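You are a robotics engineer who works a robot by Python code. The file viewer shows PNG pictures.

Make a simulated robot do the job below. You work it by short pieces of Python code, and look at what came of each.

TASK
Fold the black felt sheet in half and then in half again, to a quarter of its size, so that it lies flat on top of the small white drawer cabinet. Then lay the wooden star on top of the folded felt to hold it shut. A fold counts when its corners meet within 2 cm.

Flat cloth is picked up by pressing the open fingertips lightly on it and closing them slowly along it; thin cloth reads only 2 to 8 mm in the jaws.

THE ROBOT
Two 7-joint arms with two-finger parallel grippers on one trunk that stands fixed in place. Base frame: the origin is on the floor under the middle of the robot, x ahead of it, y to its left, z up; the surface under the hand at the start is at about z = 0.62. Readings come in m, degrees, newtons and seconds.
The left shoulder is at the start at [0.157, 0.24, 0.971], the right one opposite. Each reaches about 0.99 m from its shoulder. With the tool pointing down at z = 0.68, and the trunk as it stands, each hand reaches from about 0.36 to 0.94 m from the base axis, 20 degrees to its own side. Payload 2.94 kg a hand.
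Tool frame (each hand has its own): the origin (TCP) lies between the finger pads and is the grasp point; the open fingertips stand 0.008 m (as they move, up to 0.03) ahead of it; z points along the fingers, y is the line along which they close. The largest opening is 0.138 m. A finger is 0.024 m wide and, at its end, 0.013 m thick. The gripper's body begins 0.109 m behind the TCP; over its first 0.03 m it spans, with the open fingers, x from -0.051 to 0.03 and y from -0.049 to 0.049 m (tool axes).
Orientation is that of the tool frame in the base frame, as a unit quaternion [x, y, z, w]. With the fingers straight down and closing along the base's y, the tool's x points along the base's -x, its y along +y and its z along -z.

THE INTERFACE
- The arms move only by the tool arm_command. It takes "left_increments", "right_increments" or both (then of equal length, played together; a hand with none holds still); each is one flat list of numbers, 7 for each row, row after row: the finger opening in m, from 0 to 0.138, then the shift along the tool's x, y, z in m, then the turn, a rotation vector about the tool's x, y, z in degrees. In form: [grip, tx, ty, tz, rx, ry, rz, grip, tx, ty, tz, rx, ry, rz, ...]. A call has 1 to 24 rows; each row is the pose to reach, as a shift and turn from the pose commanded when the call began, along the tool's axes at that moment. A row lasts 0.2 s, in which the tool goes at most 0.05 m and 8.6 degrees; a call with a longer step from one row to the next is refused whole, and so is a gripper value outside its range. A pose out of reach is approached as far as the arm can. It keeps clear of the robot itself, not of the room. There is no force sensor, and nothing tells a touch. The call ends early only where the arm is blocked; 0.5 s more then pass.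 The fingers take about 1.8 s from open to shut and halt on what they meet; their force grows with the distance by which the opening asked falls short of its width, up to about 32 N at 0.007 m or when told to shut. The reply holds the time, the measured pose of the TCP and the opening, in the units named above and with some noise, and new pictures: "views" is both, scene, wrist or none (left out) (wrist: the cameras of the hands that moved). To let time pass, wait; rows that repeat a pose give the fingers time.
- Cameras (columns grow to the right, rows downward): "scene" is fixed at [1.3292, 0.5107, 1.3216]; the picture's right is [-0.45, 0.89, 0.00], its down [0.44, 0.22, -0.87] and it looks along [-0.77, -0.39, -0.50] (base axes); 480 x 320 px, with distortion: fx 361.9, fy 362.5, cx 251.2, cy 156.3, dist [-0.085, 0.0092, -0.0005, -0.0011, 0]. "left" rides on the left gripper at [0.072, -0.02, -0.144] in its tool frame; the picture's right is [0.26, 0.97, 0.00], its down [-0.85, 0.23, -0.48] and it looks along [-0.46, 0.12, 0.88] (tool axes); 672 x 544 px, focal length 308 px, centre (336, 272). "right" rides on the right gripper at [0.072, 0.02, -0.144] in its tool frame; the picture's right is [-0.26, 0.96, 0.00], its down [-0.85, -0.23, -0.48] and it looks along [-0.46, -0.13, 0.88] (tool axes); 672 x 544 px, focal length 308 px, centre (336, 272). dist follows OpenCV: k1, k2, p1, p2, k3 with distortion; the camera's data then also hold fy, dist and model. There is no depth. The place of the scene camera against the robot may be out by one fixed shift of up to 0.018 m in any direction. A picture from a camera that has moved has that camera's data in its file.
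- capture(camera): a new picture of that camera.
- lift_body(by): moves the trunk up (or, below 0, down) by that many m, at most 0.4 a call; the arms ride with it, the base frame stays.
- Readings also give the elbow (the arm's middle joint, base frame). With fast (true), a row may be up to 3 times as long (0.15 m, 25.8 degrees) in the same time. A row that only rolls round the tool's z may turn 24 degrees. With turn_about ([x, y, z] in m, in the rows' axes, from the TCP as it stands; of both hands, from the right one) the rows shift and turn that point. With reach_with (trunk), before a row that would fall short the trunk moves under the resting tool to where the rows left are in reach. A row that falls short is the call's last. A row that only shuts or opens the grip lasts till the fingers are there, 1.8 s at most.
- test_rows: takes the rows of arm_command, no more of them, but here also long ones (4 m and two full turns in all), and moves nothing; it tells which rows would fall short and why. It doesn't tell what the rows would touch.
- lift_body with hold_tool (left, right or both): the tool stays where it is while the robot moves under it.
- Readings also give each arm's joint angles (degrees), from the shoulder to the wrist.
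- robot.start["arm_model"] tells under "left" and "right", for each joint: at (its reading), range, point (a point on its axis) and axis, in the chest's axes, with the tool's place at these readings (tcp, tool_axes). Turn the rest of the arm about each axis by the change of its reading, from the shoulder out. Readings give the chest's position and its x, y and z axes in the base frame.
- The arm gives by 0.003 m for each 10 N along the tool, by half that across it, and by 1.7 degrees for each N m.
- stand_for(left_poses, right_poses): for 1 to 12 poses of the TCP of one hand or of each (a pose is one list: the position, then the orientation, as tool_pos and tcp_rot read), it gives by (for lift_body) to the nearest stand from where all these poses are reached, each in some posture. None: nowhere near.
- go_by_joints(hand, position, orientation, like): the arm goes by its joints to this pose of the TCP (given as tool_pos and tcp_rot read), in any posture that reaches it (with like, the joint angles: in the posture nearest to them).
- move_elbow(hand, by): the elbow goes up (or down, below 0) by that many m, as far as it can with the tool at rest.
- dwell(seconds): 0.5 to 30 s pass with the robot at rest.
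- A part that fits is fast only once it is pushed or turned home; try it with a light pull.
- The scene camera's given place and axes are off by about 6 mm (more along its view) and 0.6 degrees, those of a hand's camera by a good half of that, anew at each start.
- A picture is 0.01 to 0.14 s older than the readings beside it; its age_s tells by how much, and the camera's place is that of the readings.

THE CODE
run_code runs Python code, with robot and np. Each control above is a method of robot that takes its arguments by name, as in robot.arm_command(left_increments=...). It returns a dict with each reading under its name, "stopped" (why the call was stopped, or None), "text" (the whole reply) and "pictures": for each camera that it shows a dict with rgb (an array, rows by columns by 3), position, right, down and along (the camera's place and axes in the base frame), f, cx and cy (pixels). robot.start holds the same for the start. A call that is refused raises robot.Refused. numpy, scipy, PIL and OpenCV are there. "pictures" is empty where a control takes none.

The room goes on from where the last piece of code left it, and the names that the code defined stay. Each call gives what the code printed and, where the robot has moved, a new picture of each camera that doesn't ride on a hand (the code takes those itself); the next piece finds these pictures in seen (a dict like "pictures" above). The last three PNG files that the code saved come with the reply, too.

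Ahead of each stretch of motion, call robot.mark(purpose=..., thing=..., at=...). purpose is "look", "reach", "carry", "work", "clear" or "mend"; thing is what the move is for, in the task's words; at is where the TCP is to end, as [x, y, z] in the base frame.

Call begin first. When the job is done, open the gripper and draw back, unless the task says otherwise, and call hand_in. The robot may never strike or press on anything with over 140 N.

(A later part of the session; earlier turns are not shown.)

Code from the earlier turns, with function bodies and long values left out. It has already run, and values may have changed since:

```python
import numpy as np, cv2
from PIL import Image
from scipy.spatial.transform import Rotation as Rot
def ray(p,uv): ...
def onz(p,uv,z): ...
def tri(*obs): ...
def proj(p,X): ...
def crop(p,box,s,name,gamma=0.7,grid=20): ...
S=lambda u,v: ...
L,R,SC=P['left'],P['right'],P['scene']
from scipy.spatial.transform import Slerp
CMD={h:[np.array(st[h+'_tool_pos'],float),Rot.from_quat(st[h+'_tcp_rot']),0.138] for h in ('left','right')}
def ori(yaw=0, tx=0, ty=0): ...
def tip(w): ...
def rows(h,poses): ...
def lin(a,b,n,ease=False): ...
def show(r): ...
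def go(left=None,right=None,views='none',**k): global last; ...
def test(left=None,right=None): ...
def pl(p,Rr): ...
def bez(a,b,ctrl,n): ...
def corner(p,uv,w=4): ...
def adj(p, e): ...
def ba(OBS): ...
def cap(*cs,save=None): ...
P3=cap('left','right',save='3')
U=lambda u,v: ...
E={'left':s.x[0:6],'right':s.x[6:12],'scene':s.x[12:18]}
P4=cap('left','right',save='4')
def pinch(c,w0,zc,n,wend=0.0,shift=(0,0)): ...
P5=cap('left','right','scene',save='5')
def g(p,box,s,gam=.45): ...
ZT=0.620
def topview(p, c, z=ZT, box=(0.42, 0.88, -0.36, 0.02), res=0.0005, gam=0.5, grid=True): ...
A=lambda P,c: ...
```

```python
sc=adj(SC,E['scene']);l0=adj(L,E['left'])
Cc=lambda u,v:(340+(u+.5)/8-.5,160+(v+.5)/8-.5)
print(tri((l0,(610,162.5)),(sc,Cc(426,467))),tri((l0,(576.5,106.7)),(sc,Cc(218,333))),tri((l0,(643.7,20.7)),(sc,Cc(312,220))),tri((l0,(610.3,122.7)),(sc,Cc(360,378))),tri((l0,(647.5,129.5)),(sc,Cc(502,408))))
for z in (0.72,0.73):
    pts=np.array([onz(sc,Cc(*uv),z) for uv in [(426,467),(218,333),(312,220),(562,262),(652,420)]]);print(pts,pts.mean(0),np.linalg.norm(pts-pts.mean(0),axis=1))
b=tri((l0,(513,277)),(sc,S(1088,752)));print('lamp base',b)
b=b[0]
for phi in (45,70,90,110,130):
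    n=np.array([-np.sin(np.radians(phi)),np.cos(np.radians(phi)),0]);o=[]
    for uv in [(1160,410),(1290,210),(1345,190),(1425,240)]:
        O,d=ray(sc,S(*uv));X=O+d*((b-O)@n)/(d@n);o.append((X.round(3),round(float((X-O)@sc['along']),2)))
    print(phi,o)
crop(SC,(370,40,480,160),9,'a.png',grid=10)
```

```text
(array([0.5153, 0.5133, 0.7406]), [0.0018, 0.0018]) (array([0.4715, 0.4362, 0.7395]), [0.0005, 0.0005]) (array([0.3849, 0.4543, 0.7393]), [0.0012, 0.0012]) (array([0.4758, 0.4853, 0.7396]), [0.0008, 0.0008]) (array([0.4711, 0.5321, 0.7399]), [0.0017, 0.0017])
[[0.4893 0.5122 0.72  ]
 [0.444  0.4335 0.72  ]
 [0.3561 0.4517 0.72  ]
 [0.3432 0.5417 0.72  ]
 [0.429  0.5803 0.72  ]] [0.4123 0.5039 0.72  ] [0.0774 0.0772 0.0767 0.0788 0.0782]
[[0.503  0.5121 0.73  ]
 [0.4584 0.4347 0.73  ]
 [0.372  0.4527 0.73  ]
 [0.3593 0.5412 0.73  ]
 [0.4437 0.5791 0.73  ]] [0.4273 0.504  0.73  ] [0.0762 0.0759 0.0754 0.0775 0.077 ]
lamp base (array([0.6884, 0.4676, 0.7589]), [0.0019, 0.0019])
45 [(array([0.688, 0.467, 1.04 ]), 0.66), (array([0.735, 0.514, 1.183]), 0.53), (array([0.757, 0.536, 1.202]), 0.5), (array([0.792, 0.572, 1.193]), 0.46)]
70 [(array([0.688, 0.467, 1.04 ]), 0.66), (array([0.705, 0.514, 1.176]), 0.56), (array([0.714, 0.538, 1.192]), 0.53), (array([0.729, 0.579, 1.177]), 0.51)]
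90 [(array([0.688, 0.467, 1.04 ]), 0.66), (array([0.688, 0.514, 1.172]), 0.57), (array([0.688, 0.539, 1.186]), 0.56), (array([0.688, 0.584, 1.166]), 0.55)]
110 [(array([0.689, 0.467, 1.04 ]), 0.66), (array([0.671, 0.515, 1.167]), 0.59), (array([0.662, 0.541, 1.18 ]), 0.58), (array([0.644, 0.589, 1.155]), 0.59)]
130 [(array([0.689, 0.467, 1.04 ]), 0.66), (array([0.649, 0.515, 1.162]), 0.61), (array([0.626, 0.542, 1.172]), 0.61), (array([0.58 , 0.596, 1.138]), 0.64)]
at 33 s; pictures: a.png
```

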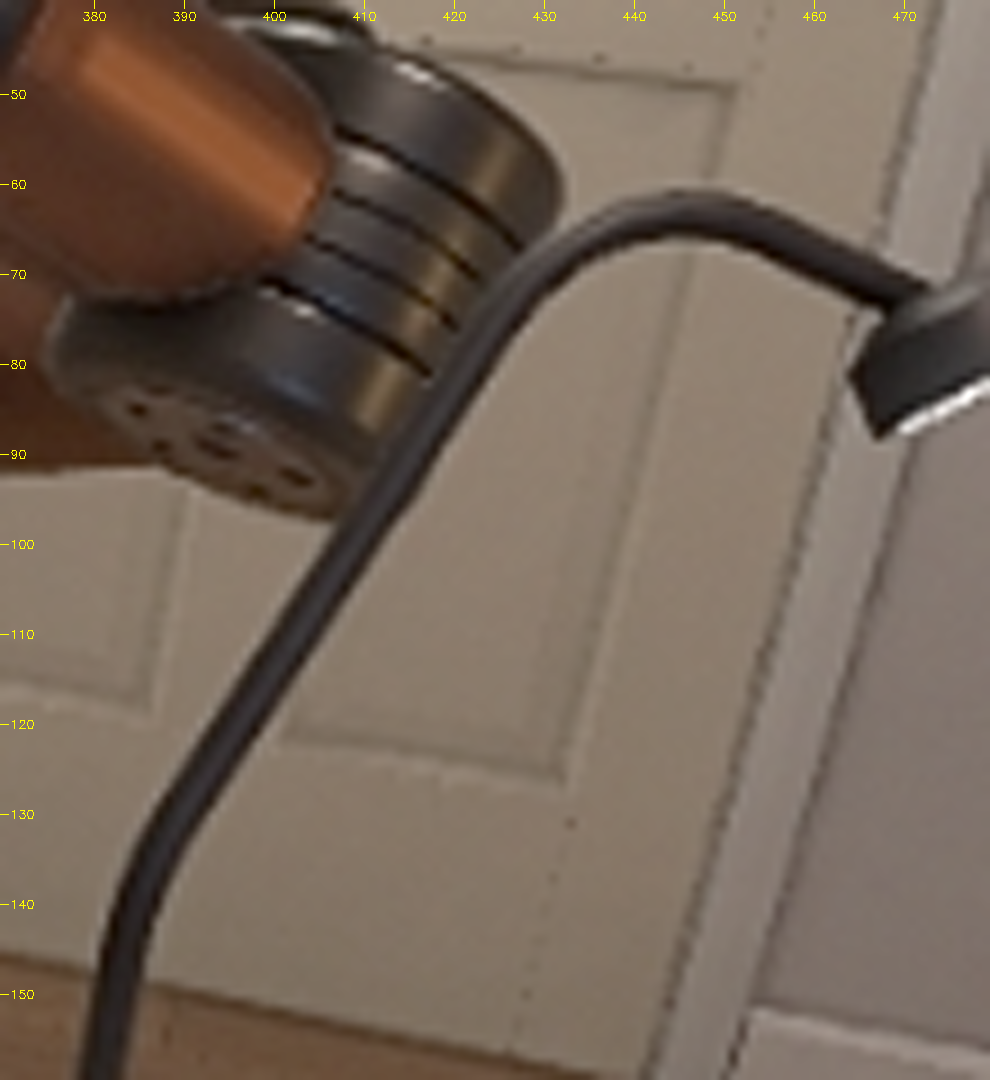

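```python
def bez3(a,b,c1,c2,n,gs=None):
    sl=Slerp([0,1],Rot.concatenate([a[1],b[1]]));o=[]
    for i in range(1,n+1):
        t=i/n; t=0.55*t+0.45*(0.5-0.5*np.cos(np.pi*t))
        p=(1-t)**3*np.array(a[0])+3*t*(1-t)**2*np.array(c1)+3*t*t*(1-t)*np.array(c2)+t**3*np.array(b[0])
        u=t if gs is None else np.clip((i/n-gs[0])/(gs[1]-gs[0]),0,1)
        o.append([p,sl(t),a[2]*(1-u)+b[2]*u])
    return o
def steps(h,ps):
    q=[CMD[h]]+ps
    return max(np.linalg.norm(np.array(a[0])-b[0]) for a,b in zip(q,q[1:])),max(np.degrees((a[1].inv()*b[1]).magnitude()) for a,b in zip(q,q[1:]))
lp=bez3(CMD['left'],[[0.44,0.48,0.90],ori(-65),.11],[0.755,-0.09,0.88],[0.52,0.05,0.93],22,gs=(.15,.9))
rp=bez3(CMD['right'],[[0.752,-0.172,0.70],ori(87),.064],[0.76,-0.255,0.73],[0.752,-0.19,0.71],22,gs=(.2,.8))
print(steps('left',lp));print(np.array([p[0] for p in lp]))
t=test(lp,rp)
```

```text
(np.float64(0.049053347382693104), np.float64(1.4255209652872314))
[[ 0.7628 -0.0897  0.6698]
 [ 0.7601 -0.0885  0.6902]
 [ 0.7556 -0.0861  0.7121]
 [ 0.7488 -0.0819  0.7349]
 [ 0.7394 -0.0755  0.7581]
 [ 0.7272 -0.0665  0.781 ]
 [ 0.7122 -0.0542  0.8029]
 [ 0.6944 -0.0384  0.8235]
 [ 0.6742 -0.0186  0.8422]
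 [ 0.6521  0.0055  0.8586]
 [ 0.6286  0.0338  0.8727]
 [ 0.6044  0.0662  0.8842]
 [ 0.5803  0.1026  0.8932]
 [ 0.5568  0.1425  0.8999]
 [ 0.5346  0.1851  0.9043]
 [ 0.5142  0.2296  0.9069]
 [ 0.496   0.2752  0.9078]
 [ 0.4802  0.3206  0.9075]
 [ 0.4668  0.3648  0.9063]
 [ 0.4557  0.4068  0.9045]
 [ 0.4469  0.4454  0.9023]
 [ 0.44    0.48    0.9   ]]
every row is in reach
at 33 s; pictures: scene
```

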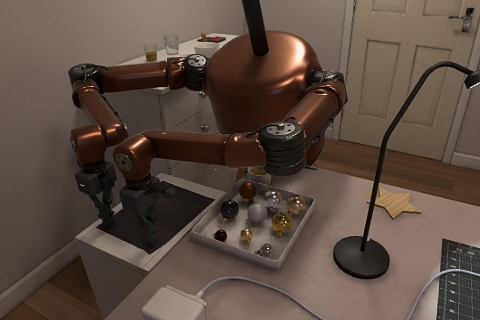

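```python
robot.mark(purpose='mend',thing='black felt sheet: take a new grip with one hand, left arm back to keep the robot upright',at=[0.752,-0.172,0.70])
r=go(lp,rp);print(r['chest position'],r['chest axes'][2])
P6=cap('left','right',save='6')
```

```text
t 39.1 stopped None
left [0.452  0.4798 0.8953] err [12.  -0.2 -4.7] rot err [-0.2  1.2  0.1] grip 0.1096 J [109.7, 125.1, -67.4, 130.9, 120.8, -100.3, -30.5] elb [0.1029, 0.5949, 1.0785]
right [ 0.7632 -0.169   0.6936] err [11.2  3.  -6.4] rot err [ 0.   1.5 -0.1] grip 0.0641 J [98.6, 54.3, -73.8, 92.1, 92.3, -87.2, -27.8] elb [0.4862, -0.4171, 0.9773]
[0.1303, 0.0005, 0.9557] [0.325, 0.0002, 0.9457]
at 39 s; pictures: scene, left6.png, right6.png
```

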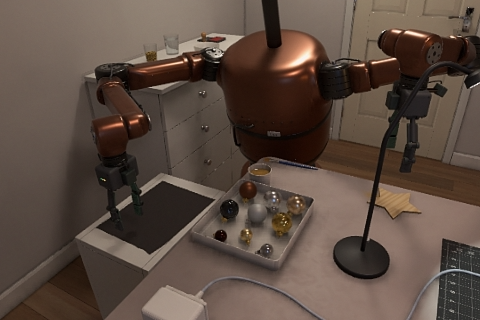

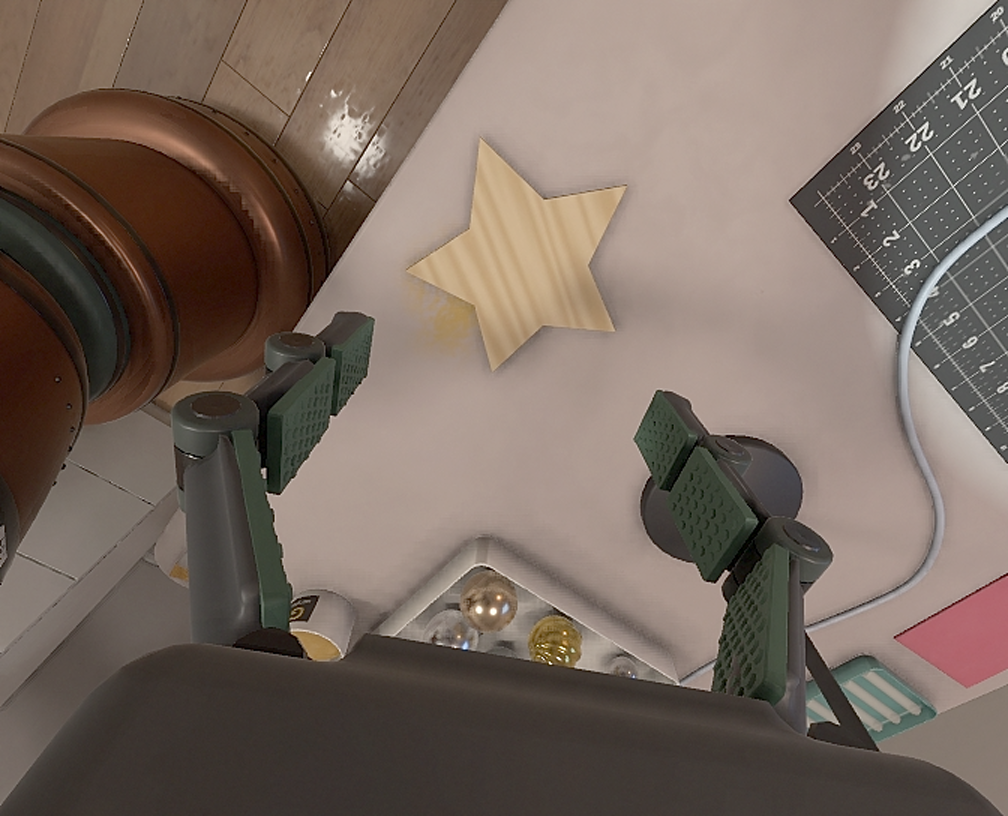

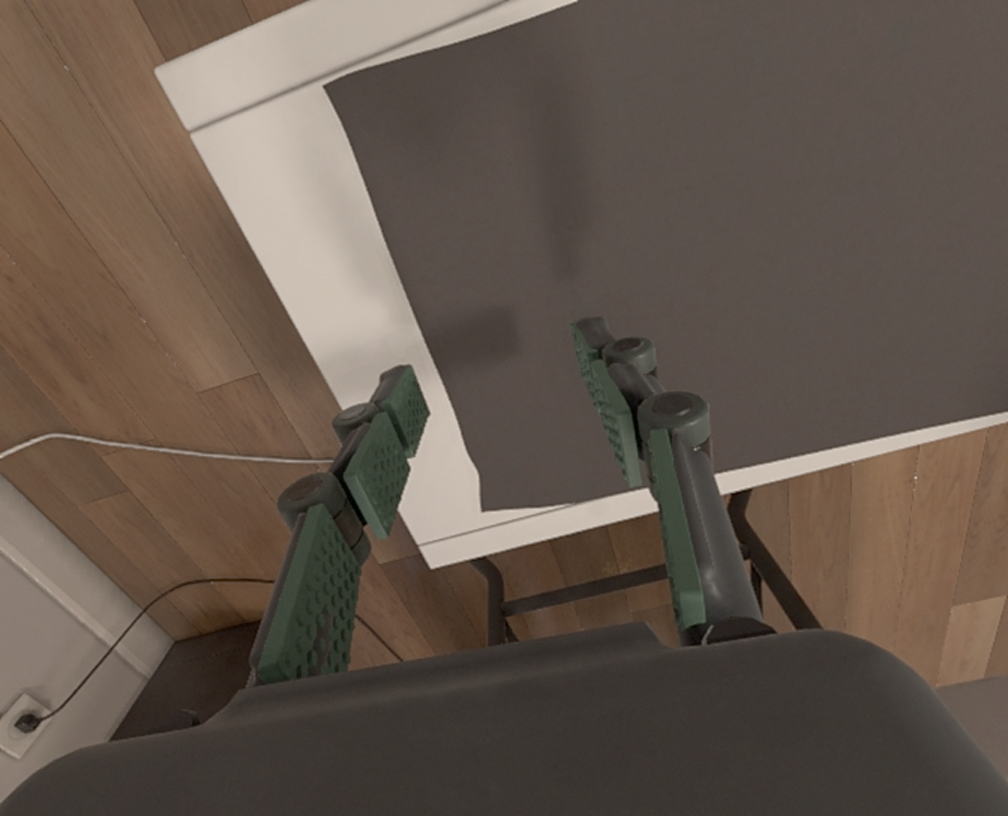

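```python
for i in range(3):
    r=robot.dwell(seconds=0.8);show(r);print(r['chest position'],r['chest axes'][2])
P6=cap('left','right','scene')
Image.fromarray(np.hstack([topview(P6[c],c,z=.615,res=.0005) for c in ('right','scene')])).save('a.png')
```

```text
t 39.9 stopped None
left [0.4188 0.4794 0.9079] err [-21.2  -0.6   7.9] rot err [-0.  -0.9  0.1] grip 0.1096 J [110.5, 127.6, -66.7, 132.7, 121.7, -100.4, -30.7] elb [0.083, 0.5912, 1.0806]
right [ 0.7375 -0.1701  0.7149] err [-14.5   1.9  14.9] rot err [-0.  -1.1  0.2] grip 0.0641 J [98.8, 56.3, -73.5, 96.0, 91.8, -87.0, -25.8] elb [0.4805, -0.4263, 0.9843]
[0.1077, -0.0011, 0.9548] [0.3026, 0.0003, 0.9531]
t 40.7 stopped None
left [0.434  0.4799 0.9012] err [-6.  -0.1  1.2] rot err [ 0.  -0.2  0.1] grip 0.1096 J [110.2, 127.3, -66.8, 132.6, 121.4, -100.2, -30.7] elb [0.0892, 0.5944, 1.0802]
right [ 0.7505 -0.1713  0.7032] err [-1.5  0.7  3.2] rot err [-0.1 -0.4  0. ] grip 0.0641 J [98.7, 56.0, -73.6, 95.4, 91.6, -86.9, -26.1] elb [0.483, -0.4246, 0.9824]
[0.123, -0.0005, 0.9558] [0.3171, 0.0003, 0.9484]
t 41.5 stopped None
left [0.4349 0.479  0.9018] err [-5.1 -1.   1.8] rot err [0.  0.  0.1] grip 0.1096 J [109.6, 125.3, -67.3, 131.2, 120.7, -100.1, -30.5] elb [0.1001, 0.594, 1.0811]
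right [ 0.7515 -0.1711  0.7027] err [-0.5  0.9  2.7] rot err [-0.1 -0.1  0. ] grip 0.0641 J [98.5, 54.5, -73.8, 92.5, 91.8, -87.0, -27.7] elb [0.4852, -0.4182, 0.9798]
[0.114, 0.0012, 0.9559] [0.3074, 0.0003, 0.9516]
at 42 s; pictures: scene, a.png
```

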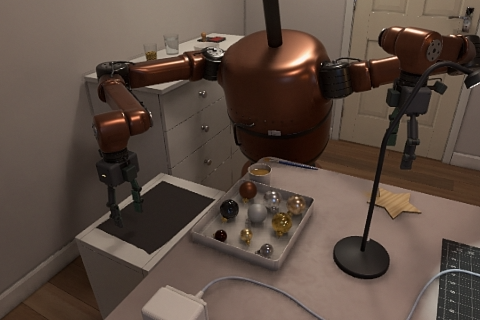

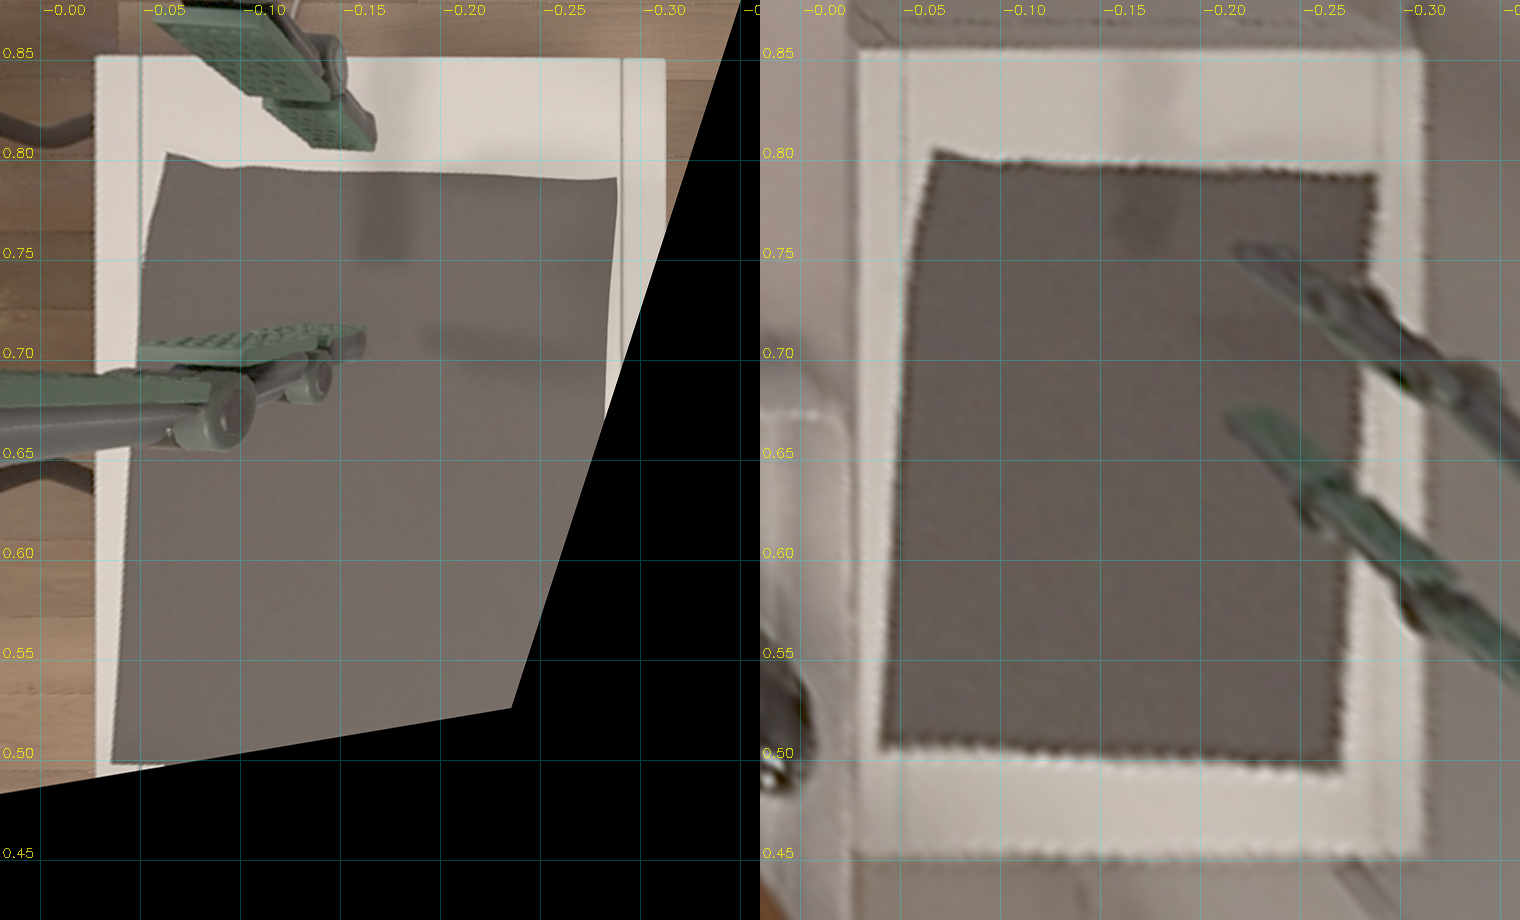

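```python
robot.mark(purpose='reach',thing='black felt sheet, middle of the far edge',at=[0.751,-0.173,0.648])
rp=lin(CMD['right'],[[0.751,-0.173,0.660],ori(87.5),.064],5,True)
rp+=lin(rp[-1],[[0.751,-0.173,0.648],ori(87.5),.064],5)
r=go(None,rp);print(r['chest position'])
P7=cap('right',save='7')
```

```text
t 43.8 stopped None
left [0.4372 0.4815 0.9003] err [-2.8  1.5  0.3] rot err [-0.   0.2  0. ] grip 0.1096 J [109.4, 124.5, -67.3, 130.4, 120.6, -100.3, -30.4] elb [0.1064, 0.5966, 1.0814]
right [ 0.7528 -0.1732  0.6486] err [ 1.8 -0.2  0.6] rot err [0.  0.2 0.1] grip 0.0641 J [95.5, 52.7, -76.6, 90.7, 89.2, -82.7, -28.9] elb [0.4904, -0.4147, 0.9527]
[0.1104, 0.0006, 0.9524]
at 44 s; pictures: scene, right7.png
```

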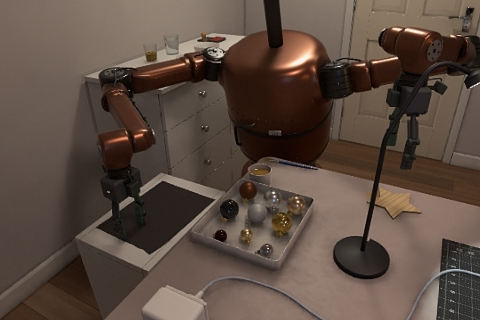

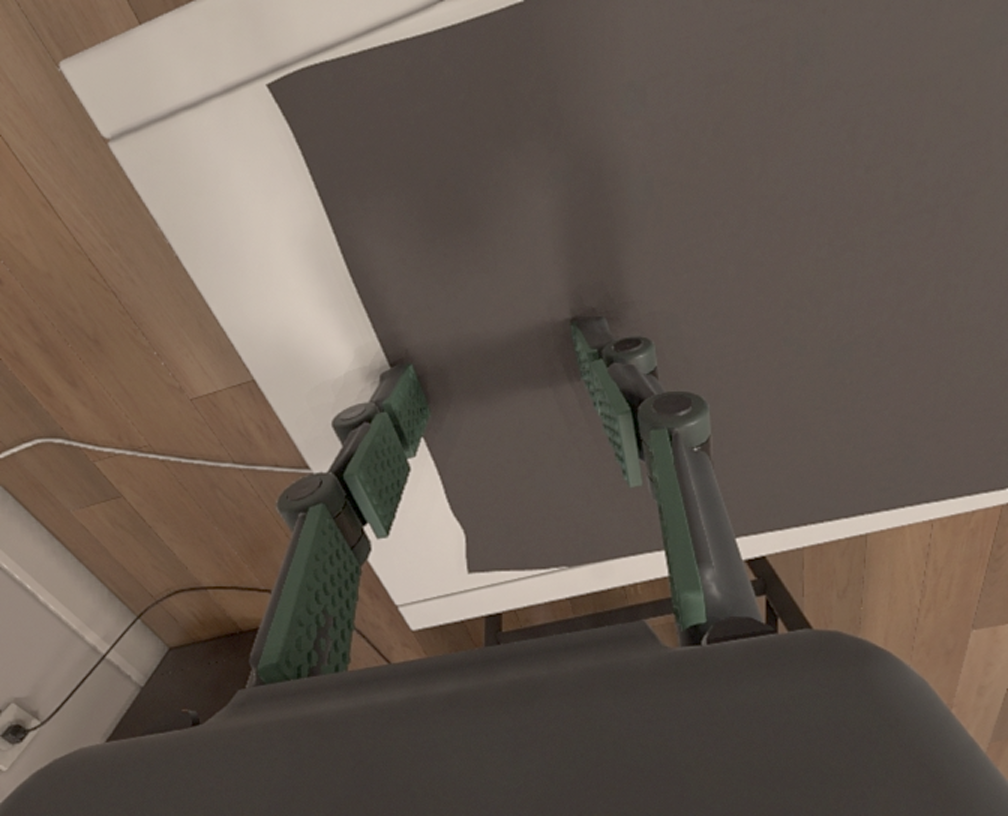

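```python
robot.mark(purpose='work',thing='pinch the far edge of the black felt sheet',at=[0.751,-0.173,0.649])
b=[np.array([0.751,-0.173,0.6458]),ori(87.5),.064]
rp=[b,b]+pinch(b,.064,0.6458,7,wend=.036)
r=go(None,rp);print(r['chest position'])
P8=cap('right',save='8')
```

```text
t 55.9 stopped None
left [0.437  0.4816 0.9004] err [-3.   1.6  0.4] rot err [-0.   0.2  0. ] grip 0.1096 J [109.4, 124.5, -67.3, 130.4, 120.6, -100.3, -30.4] elb [0.1064, 0.5966, 1.0814]
right [ 0.7513 -0.1715  0.6509] err [0.3    1.5    2.3731] rot err [0.1 0.1 0.2] grip 0.0348 J [95.4, 52.8, -76.4, 90.9, 89.1, -82.7, -28.8] elb [0.4896, -0.4133, 0.9495]
[0.1102, 0.0007, 0.9523]
at 56 s; pictures: scene, right8.png
```

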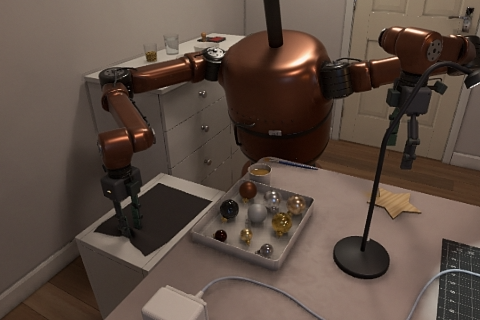

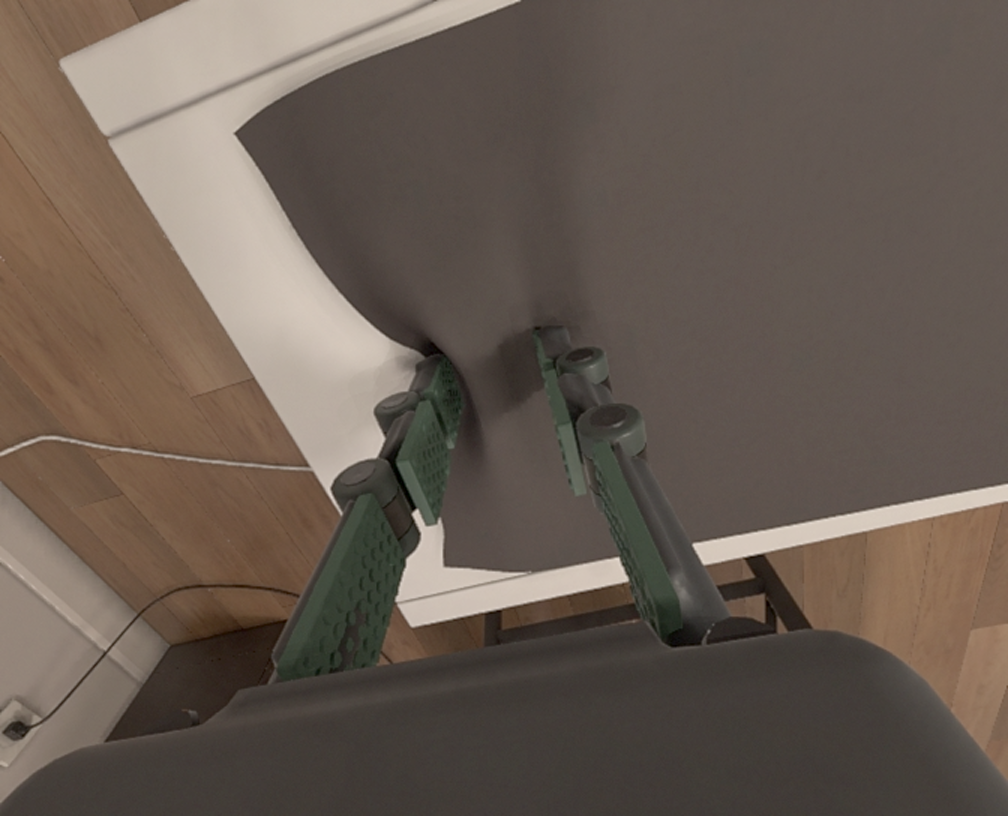

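```python
rp=[[np.array([0.751,-0.173,z]),ori(87.5),w] for z,w in [(0.6488,.028),(0.6492,.021),(0.6496,.014),(0.650,.007),(0.6505,0.0)]]
r=go(None,rp);print(r['chest position'])
P9=cap('right','scene',save='9')
```

```text
t 62.7 stopped None
left [0.4374 0.4815 0.9003] err [-2.6  1.5  0.3] rot err [-0.   0.2  0. ] grip 0.1096 J [109.4, 124.5, -67.2, 130.4, 120.6, -100.3, -30.4] elb [0.1064, 0.5966, 1.0814]
right [ 0.7512 -0.1727  0.6509] err [0.2 0.3 0.4] rot err [-0.1  0.2  0.2] grip 0.009 J [95.4, 52.8, -76.4, 90.8, 89.2, -82.9, -29.0] elb [0.4896, -0.4133, 0.9495]
[0.1106, 0.0006, 0.9523]
at 63 s; pictures: scene, right9.png, scene9.png
```

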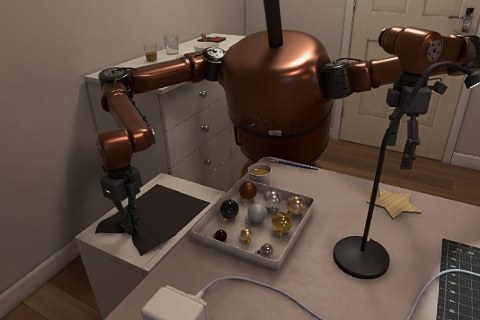

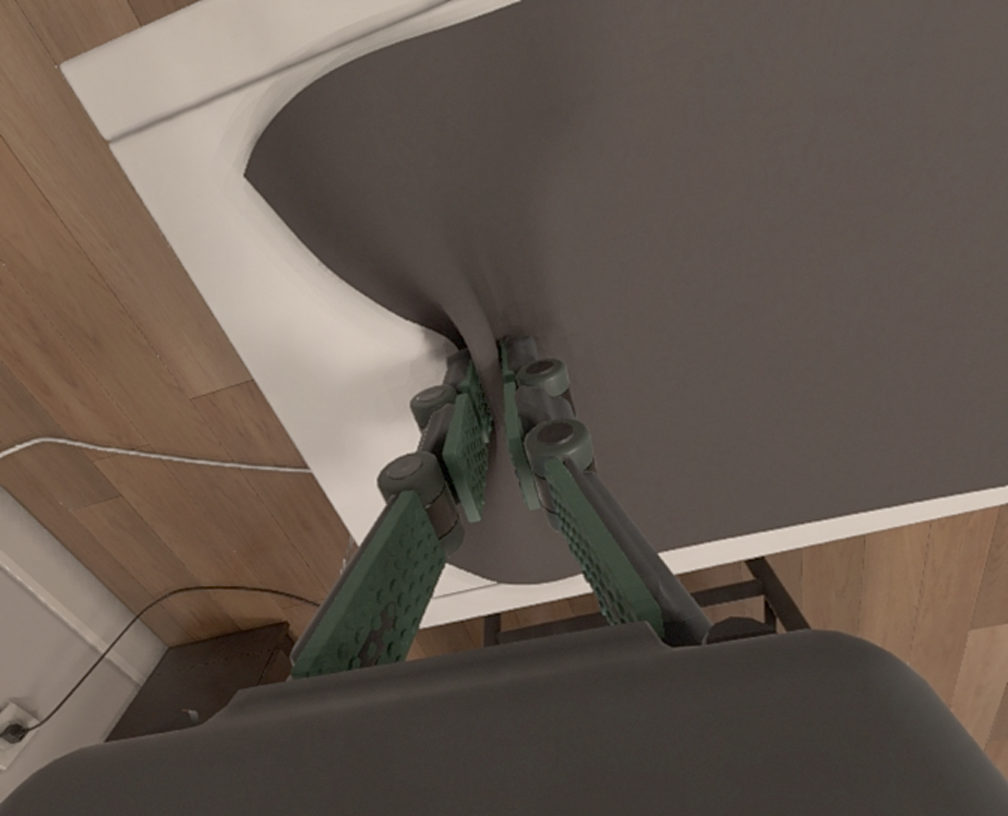

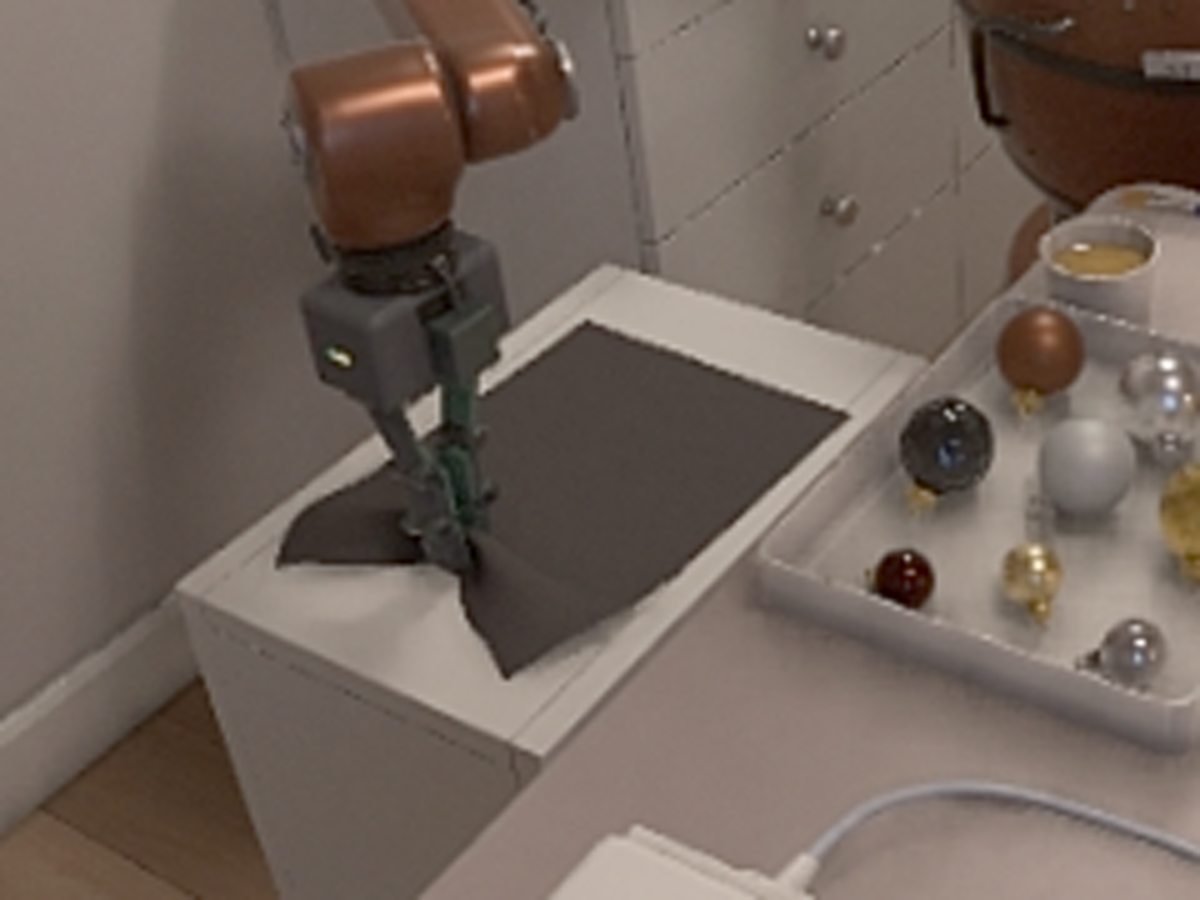

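```python
Image.fromarray(np.hstack([topview(P9[c],c,z=.615,res=.0005) for c in ('right','scene')])).save('a.png')
for tilt in (15,25,35,45):
    print(tilt);test(None,[[[0.72,-0.17,0.72],ori(87.5),0],[[0.65,-0.167,0.745],ori(87.5,ty=-tilt/2),0],[[0.57,-0.163,0.67],ori(87.5,ty=-tilt),0],[[0.54,-0.163,0.66],ori(87.5,ty=-tilt),0],[[0.51,-0.163,0.68],ori(87.5,ty=-tilt),0]])
```

```text
15
right hand would fall short: row 5 (row 5: joint 4, 6 at its end (1 is at the shoulder); short by 0.035 m and 0.0 degrees; another posture of the arm reaches the last pose; with reach_with the robot looks for a place from which the rows are in reach)
25
right hand would fall short: row 4, 5 (row 4: joint 4, 6 at its end (1 is at the shoulder); short by 0.029 m and 0.0 degrees; another posture of the arm reaches the last pose; with reach_with the robot looks for a place from which the rows are in reach)
35
right hand would fall short: row 3, 4, 5 (row 3: joint 4, 6 at its end (1 is at the shoulder); short by 0.019 m and 3.0 degrees; the last pose is in reach with the trunk moved by -0.05 m; with reach_with the robot looks for a place from which the rows are in reach)
45
right hand would fall short: row 5 (row 5: the arm would meet the robot's body; short by 0.037 m and 0.0 degrees; the last pose is in reach with the trunk moved by 0.05 m; with reach_with the robot looks for a place from which the rows are in reach)
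at 63 s; pictures: scene, a.png
```

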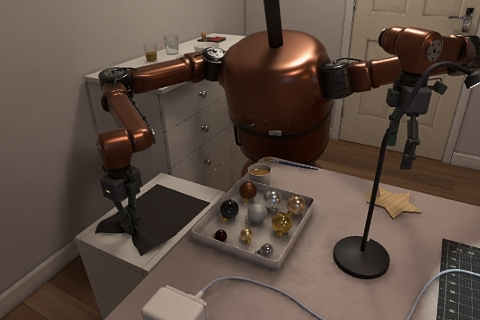

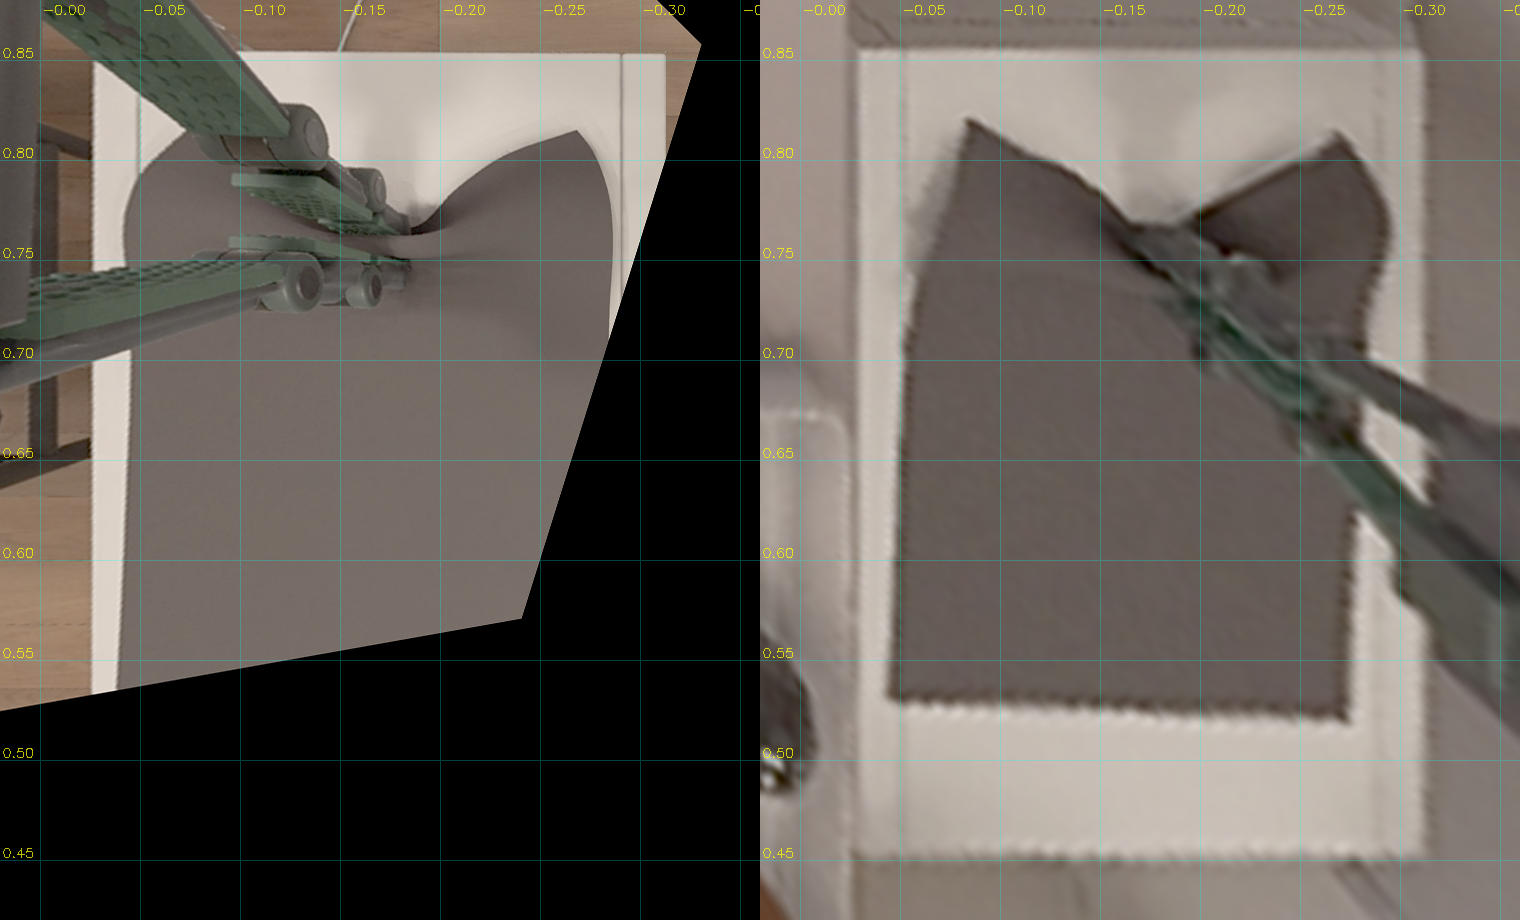

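```python
TL=0.034; Z0=0.6185   # closed fingertip ahead of TCP; fingertip height when touching one layer
def tp(x,y,h,Rr,g=0.0): return [np.array([x,y,Z0+h])-Rr.apply([0,0,TL]),Rr,g]
from scipy.interpolate import CubicSpline
def spl(keys,n,orif,g=0.0):
    K=np.array(keys,float);d=np.r_[0,np.cumsum(np.linalg.norm(np.diff(K[:,:3],axis=0),axis=1))];cs=CubicSpline(d/d[-1],K,bc_type='natural')
    o=[]
    for i in range(1,n+1):
        t=i/n;t=0.6*t+0.4*(0.5-0.5*np.cos(np.pi*t));k=cs(t);o.append(tp(k[0],k[1],k[2],orif(k[3]),g))
    return o
of=lambda a:ori(87.5,ty=-a)
rp=spl([[0.751,-0.173,-0.002,0],[0.742,-0.1726,0.035,0],[0.718,-0.1716,0.072,2],[0.675,-0.170,0.098,8]],13,of)
robot.mark(purpose='work',thing='fold the black felt sheet in half',at=[0.58,-0.167,0.67])
r=go(None,rp);print(r['chest position'])
P10=cap('right','scene',save='10')
```

```text
t 65.7 stopped None
left [0.4371 0.4814 0.9004] err [-2.9  1.4  0.4] rot err [-0.   0.2  0. ] grip 0.1096 J [109.3, 124.4, -67.3, 130.4, 120.6, -100.3, -30.4] elb [0.1063, 0.5945, 1.0817]
right [ 0.6711 -0.1698  0.7511] err [0.8319 0.2    0.9309] rot err [-0.1  0.3  0.1] grip 0.0083 J [99.9, 66.0, -71.8, 117.9, 88.7, -85.7, -13.0] elb [0.4477, -0.4725, 1.0063]
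[0.1103, 0.0004, 0.9524]
at 66 s; pictures: scene, right10.png, scene10.png
```

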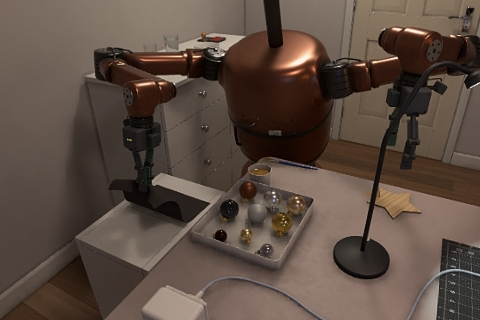

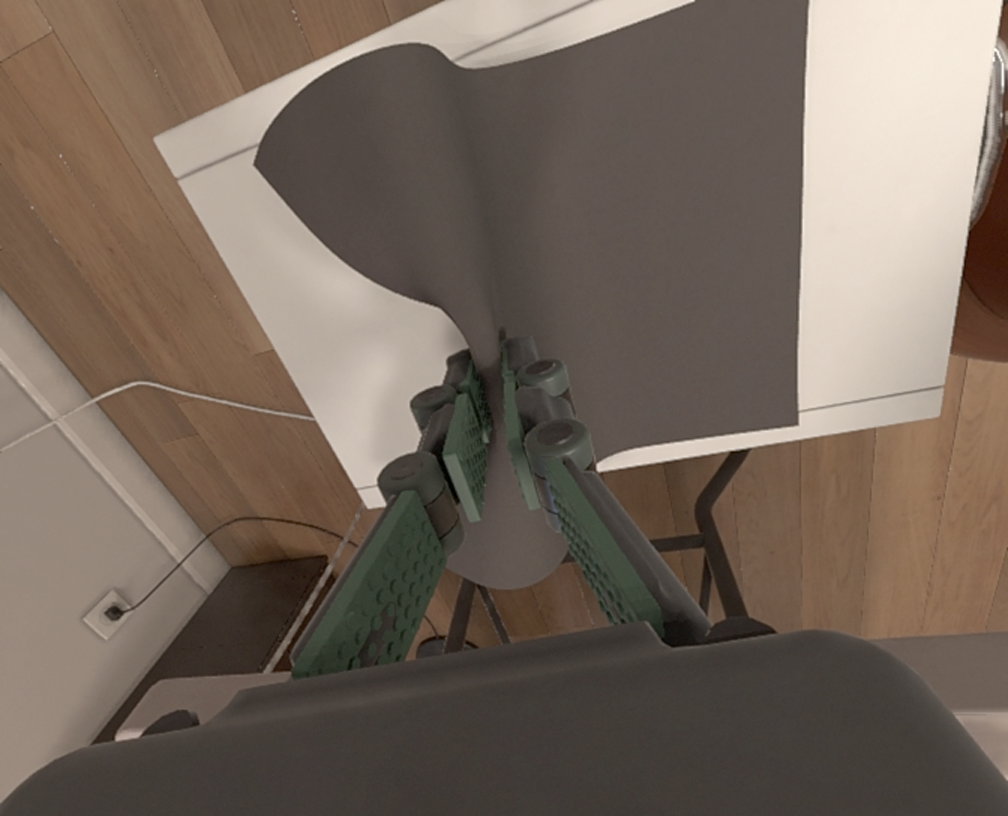

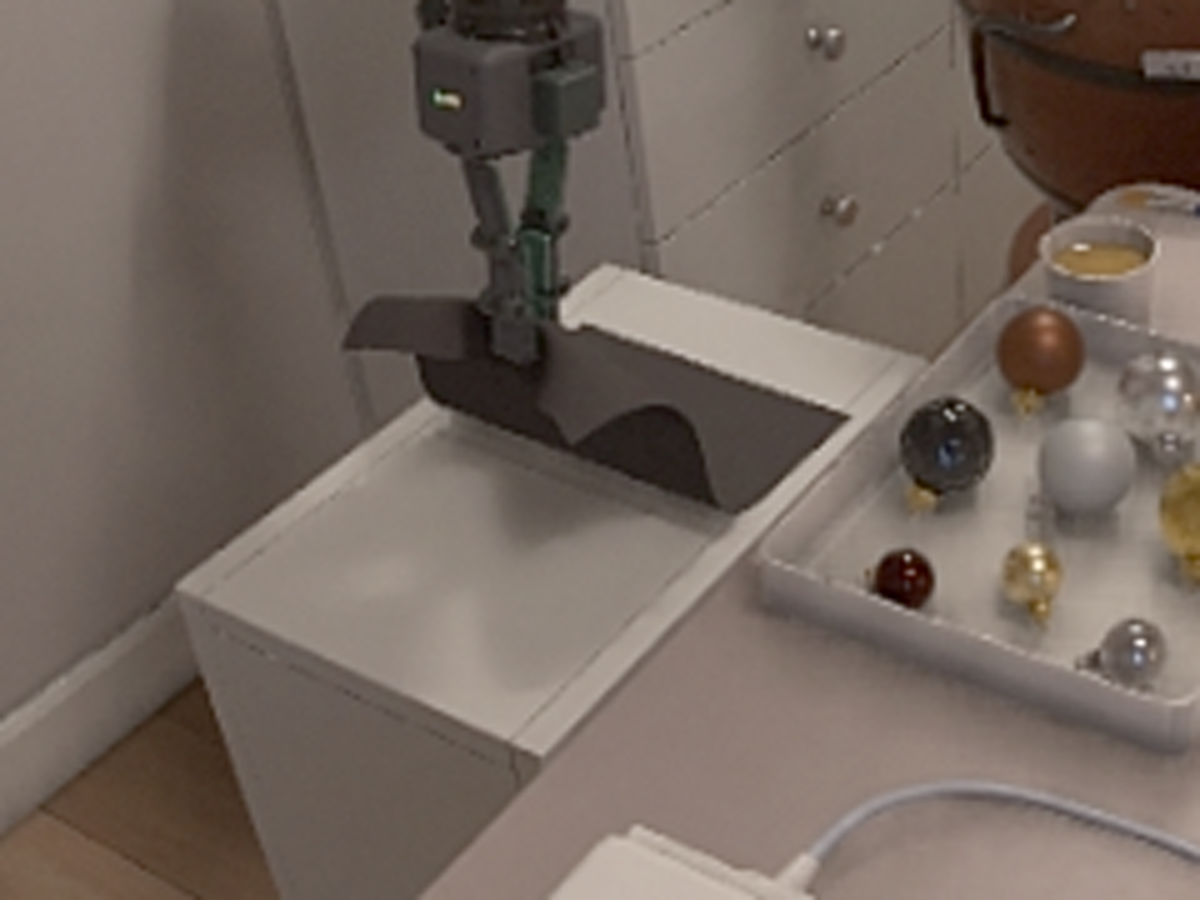

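```python
rp=spl([[0.675,-0.170,0.098,8],[0.640,-0.1685,0.090,15],[0.612,-0.1675,0.064,22],[0.598,-0.167,0.034,27]],11,of)
t=test(None,rp)
if 'short' not in t['text']:
    r=go(None,rp);print(r['chest position'])
    P11=cap('right','scene',save='11')
```

```text
every row is in reach
t 68.8 stopped None
left [0.4373 0.4812 0.9003] err [-2.7  1.2  0.3] rot err [-0.   0.2  0. ] grip 0.1096 J [109.1, 124.4, -67.6, 130.5, 120.3, -99.9, -30.4] elb [0.1085, 0.5988, 1.0834]
right [ 0.583  -0.1663  0.6841] err [0.4357 0.7    1.3058] rot err [-0.1  0.   0.1] grip 0.0083 J [53.0, 50.0, -41.7, 143.8, 39.9, -110.1, -9.2] elb [0.374, -0.4749, 0.757]
[0.1105, 0.0005, 0.9551]
at 69 s; pictures: scene, right11.png, scene11.png
```

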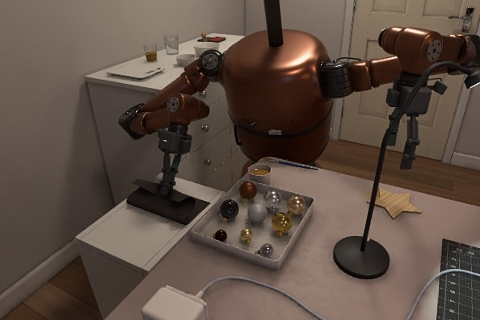

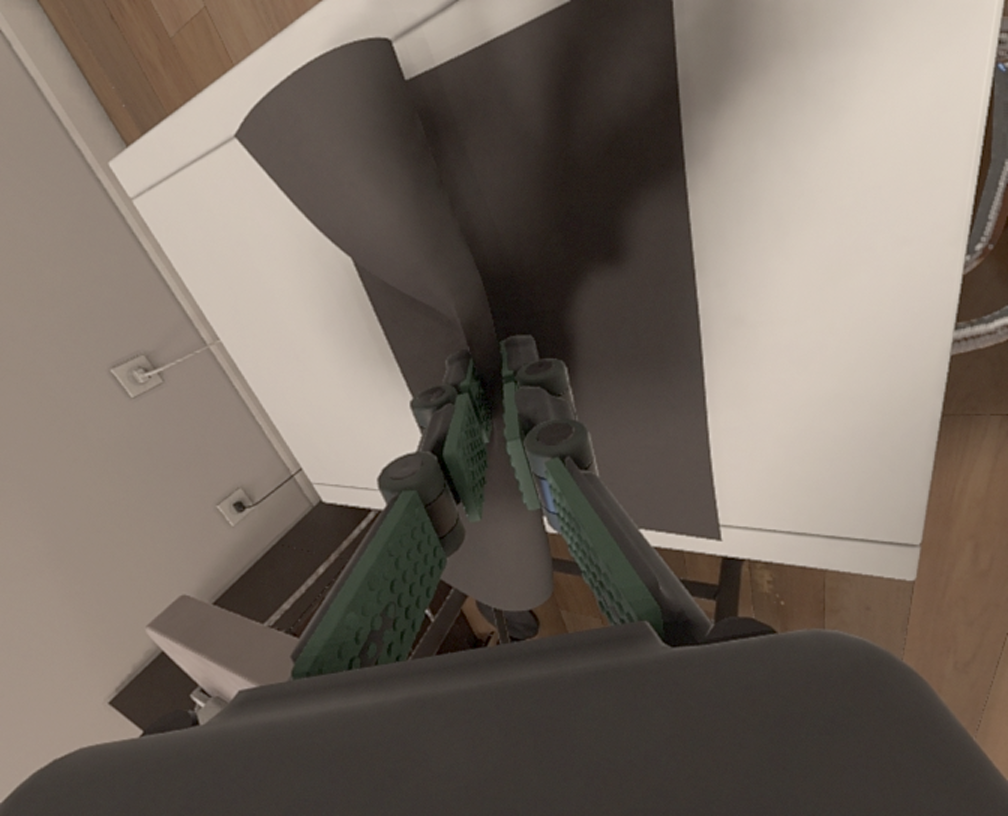

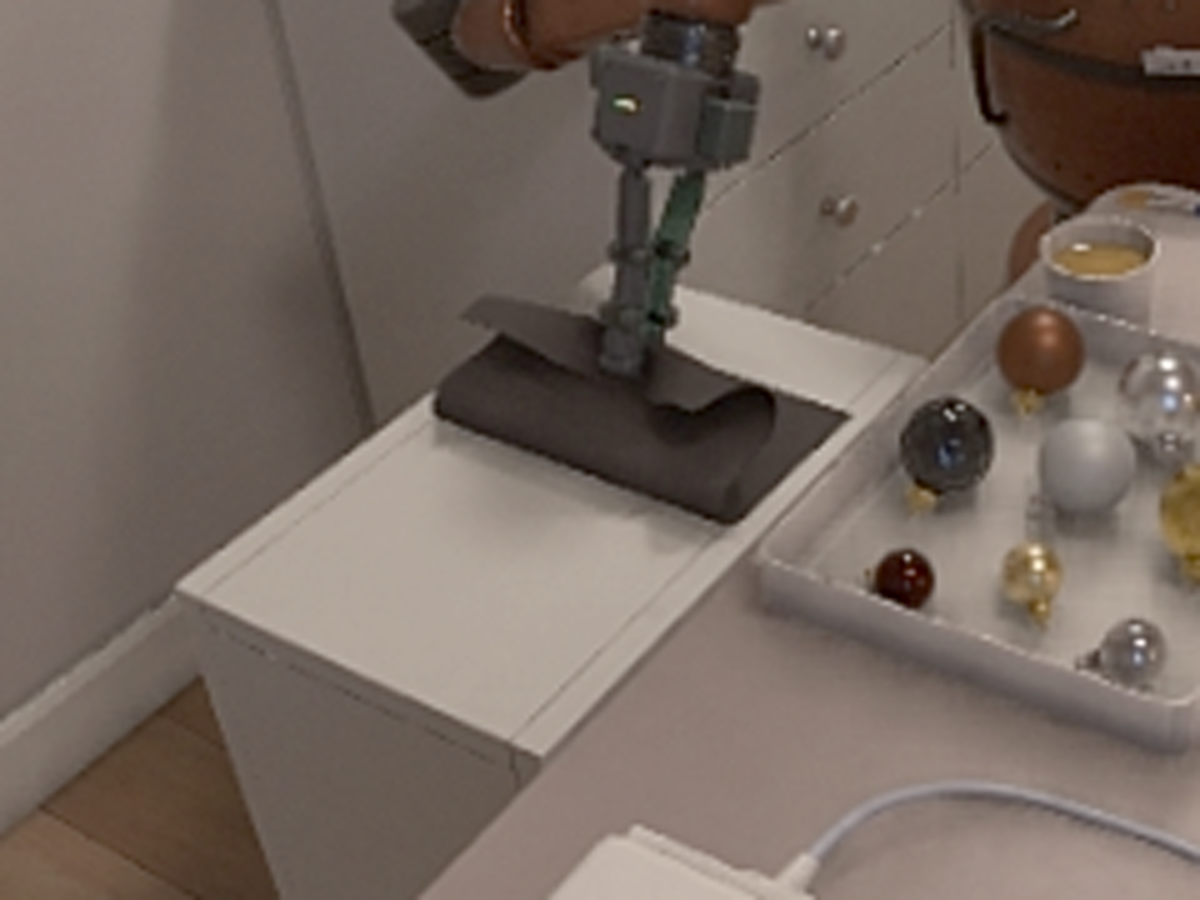

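```python
r0=adj(R,E['right'])
print('dresser foot',onz(r0,(216,35),0),onz(r0,(100,78),0))
print('dresser top',[onz(sc,S(492,275),z) for z in (0.85,0.9,0.95)])
Image.fromarray(np.hstack([topview(P11[c],c,z=.615,res=.0006) for c in ('right','scene')])).save('a.png')
a=tp(0.596,-0.1665,0.026,of(26),0.0)
b=tp(0.592,-0.1665,0.032,of(20),0.075)
rp=lin(CMD['right'],a,2)+lin([a[0],a[1],0.008],b,7)
t=test(None,rp)
if 'short' not in t['text']:
    robot.mark(purpose='work',thing='lay the folded half of the black felt sheet down',at=list(map(float,b[0])))
    r=go(None,rp);print(r['chest position'])
    P12=cap('right','scene',save='12')
```

```text
dresser foot [ 0.2418 -0.4727  0.    ] [ 0.2466 -0.8697  0.    ]
dresser top [array([ 0.2475, -0.4249,  0.85  ]), array([ 0.3596, -0.3279,  0.9   ]), array([ 0.4717, -0.2308,  0.95  ])]
every row is in reach
t 71.1 stopped None
left [0.4372 0.4814 0.9003] err [-2.8  1.4  0.3] rot err [-0.   0.2  0. ] grip 0.1096 J [109.1, 124.4, -67.5, 130.5, 120.3, -100.0, -30.4] elb [0.1043, 0.5906, 1.0808]
right [ 0.5811 -0.1666  0.6826] err [ 0.7287 -0.1     0.1505] rot err [-0.1 -0.  -0.1] grip 0.0745 J [62.5, 57.7, -47.0, 141.6, 55.3, -103.5, -2.8] elb [0.3992, -0.4953, 0.8269]
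[0.1106, 0.0005, 0.9548]
at 71 s; pictures: scene, a.png, right12.png, scene12.png
```

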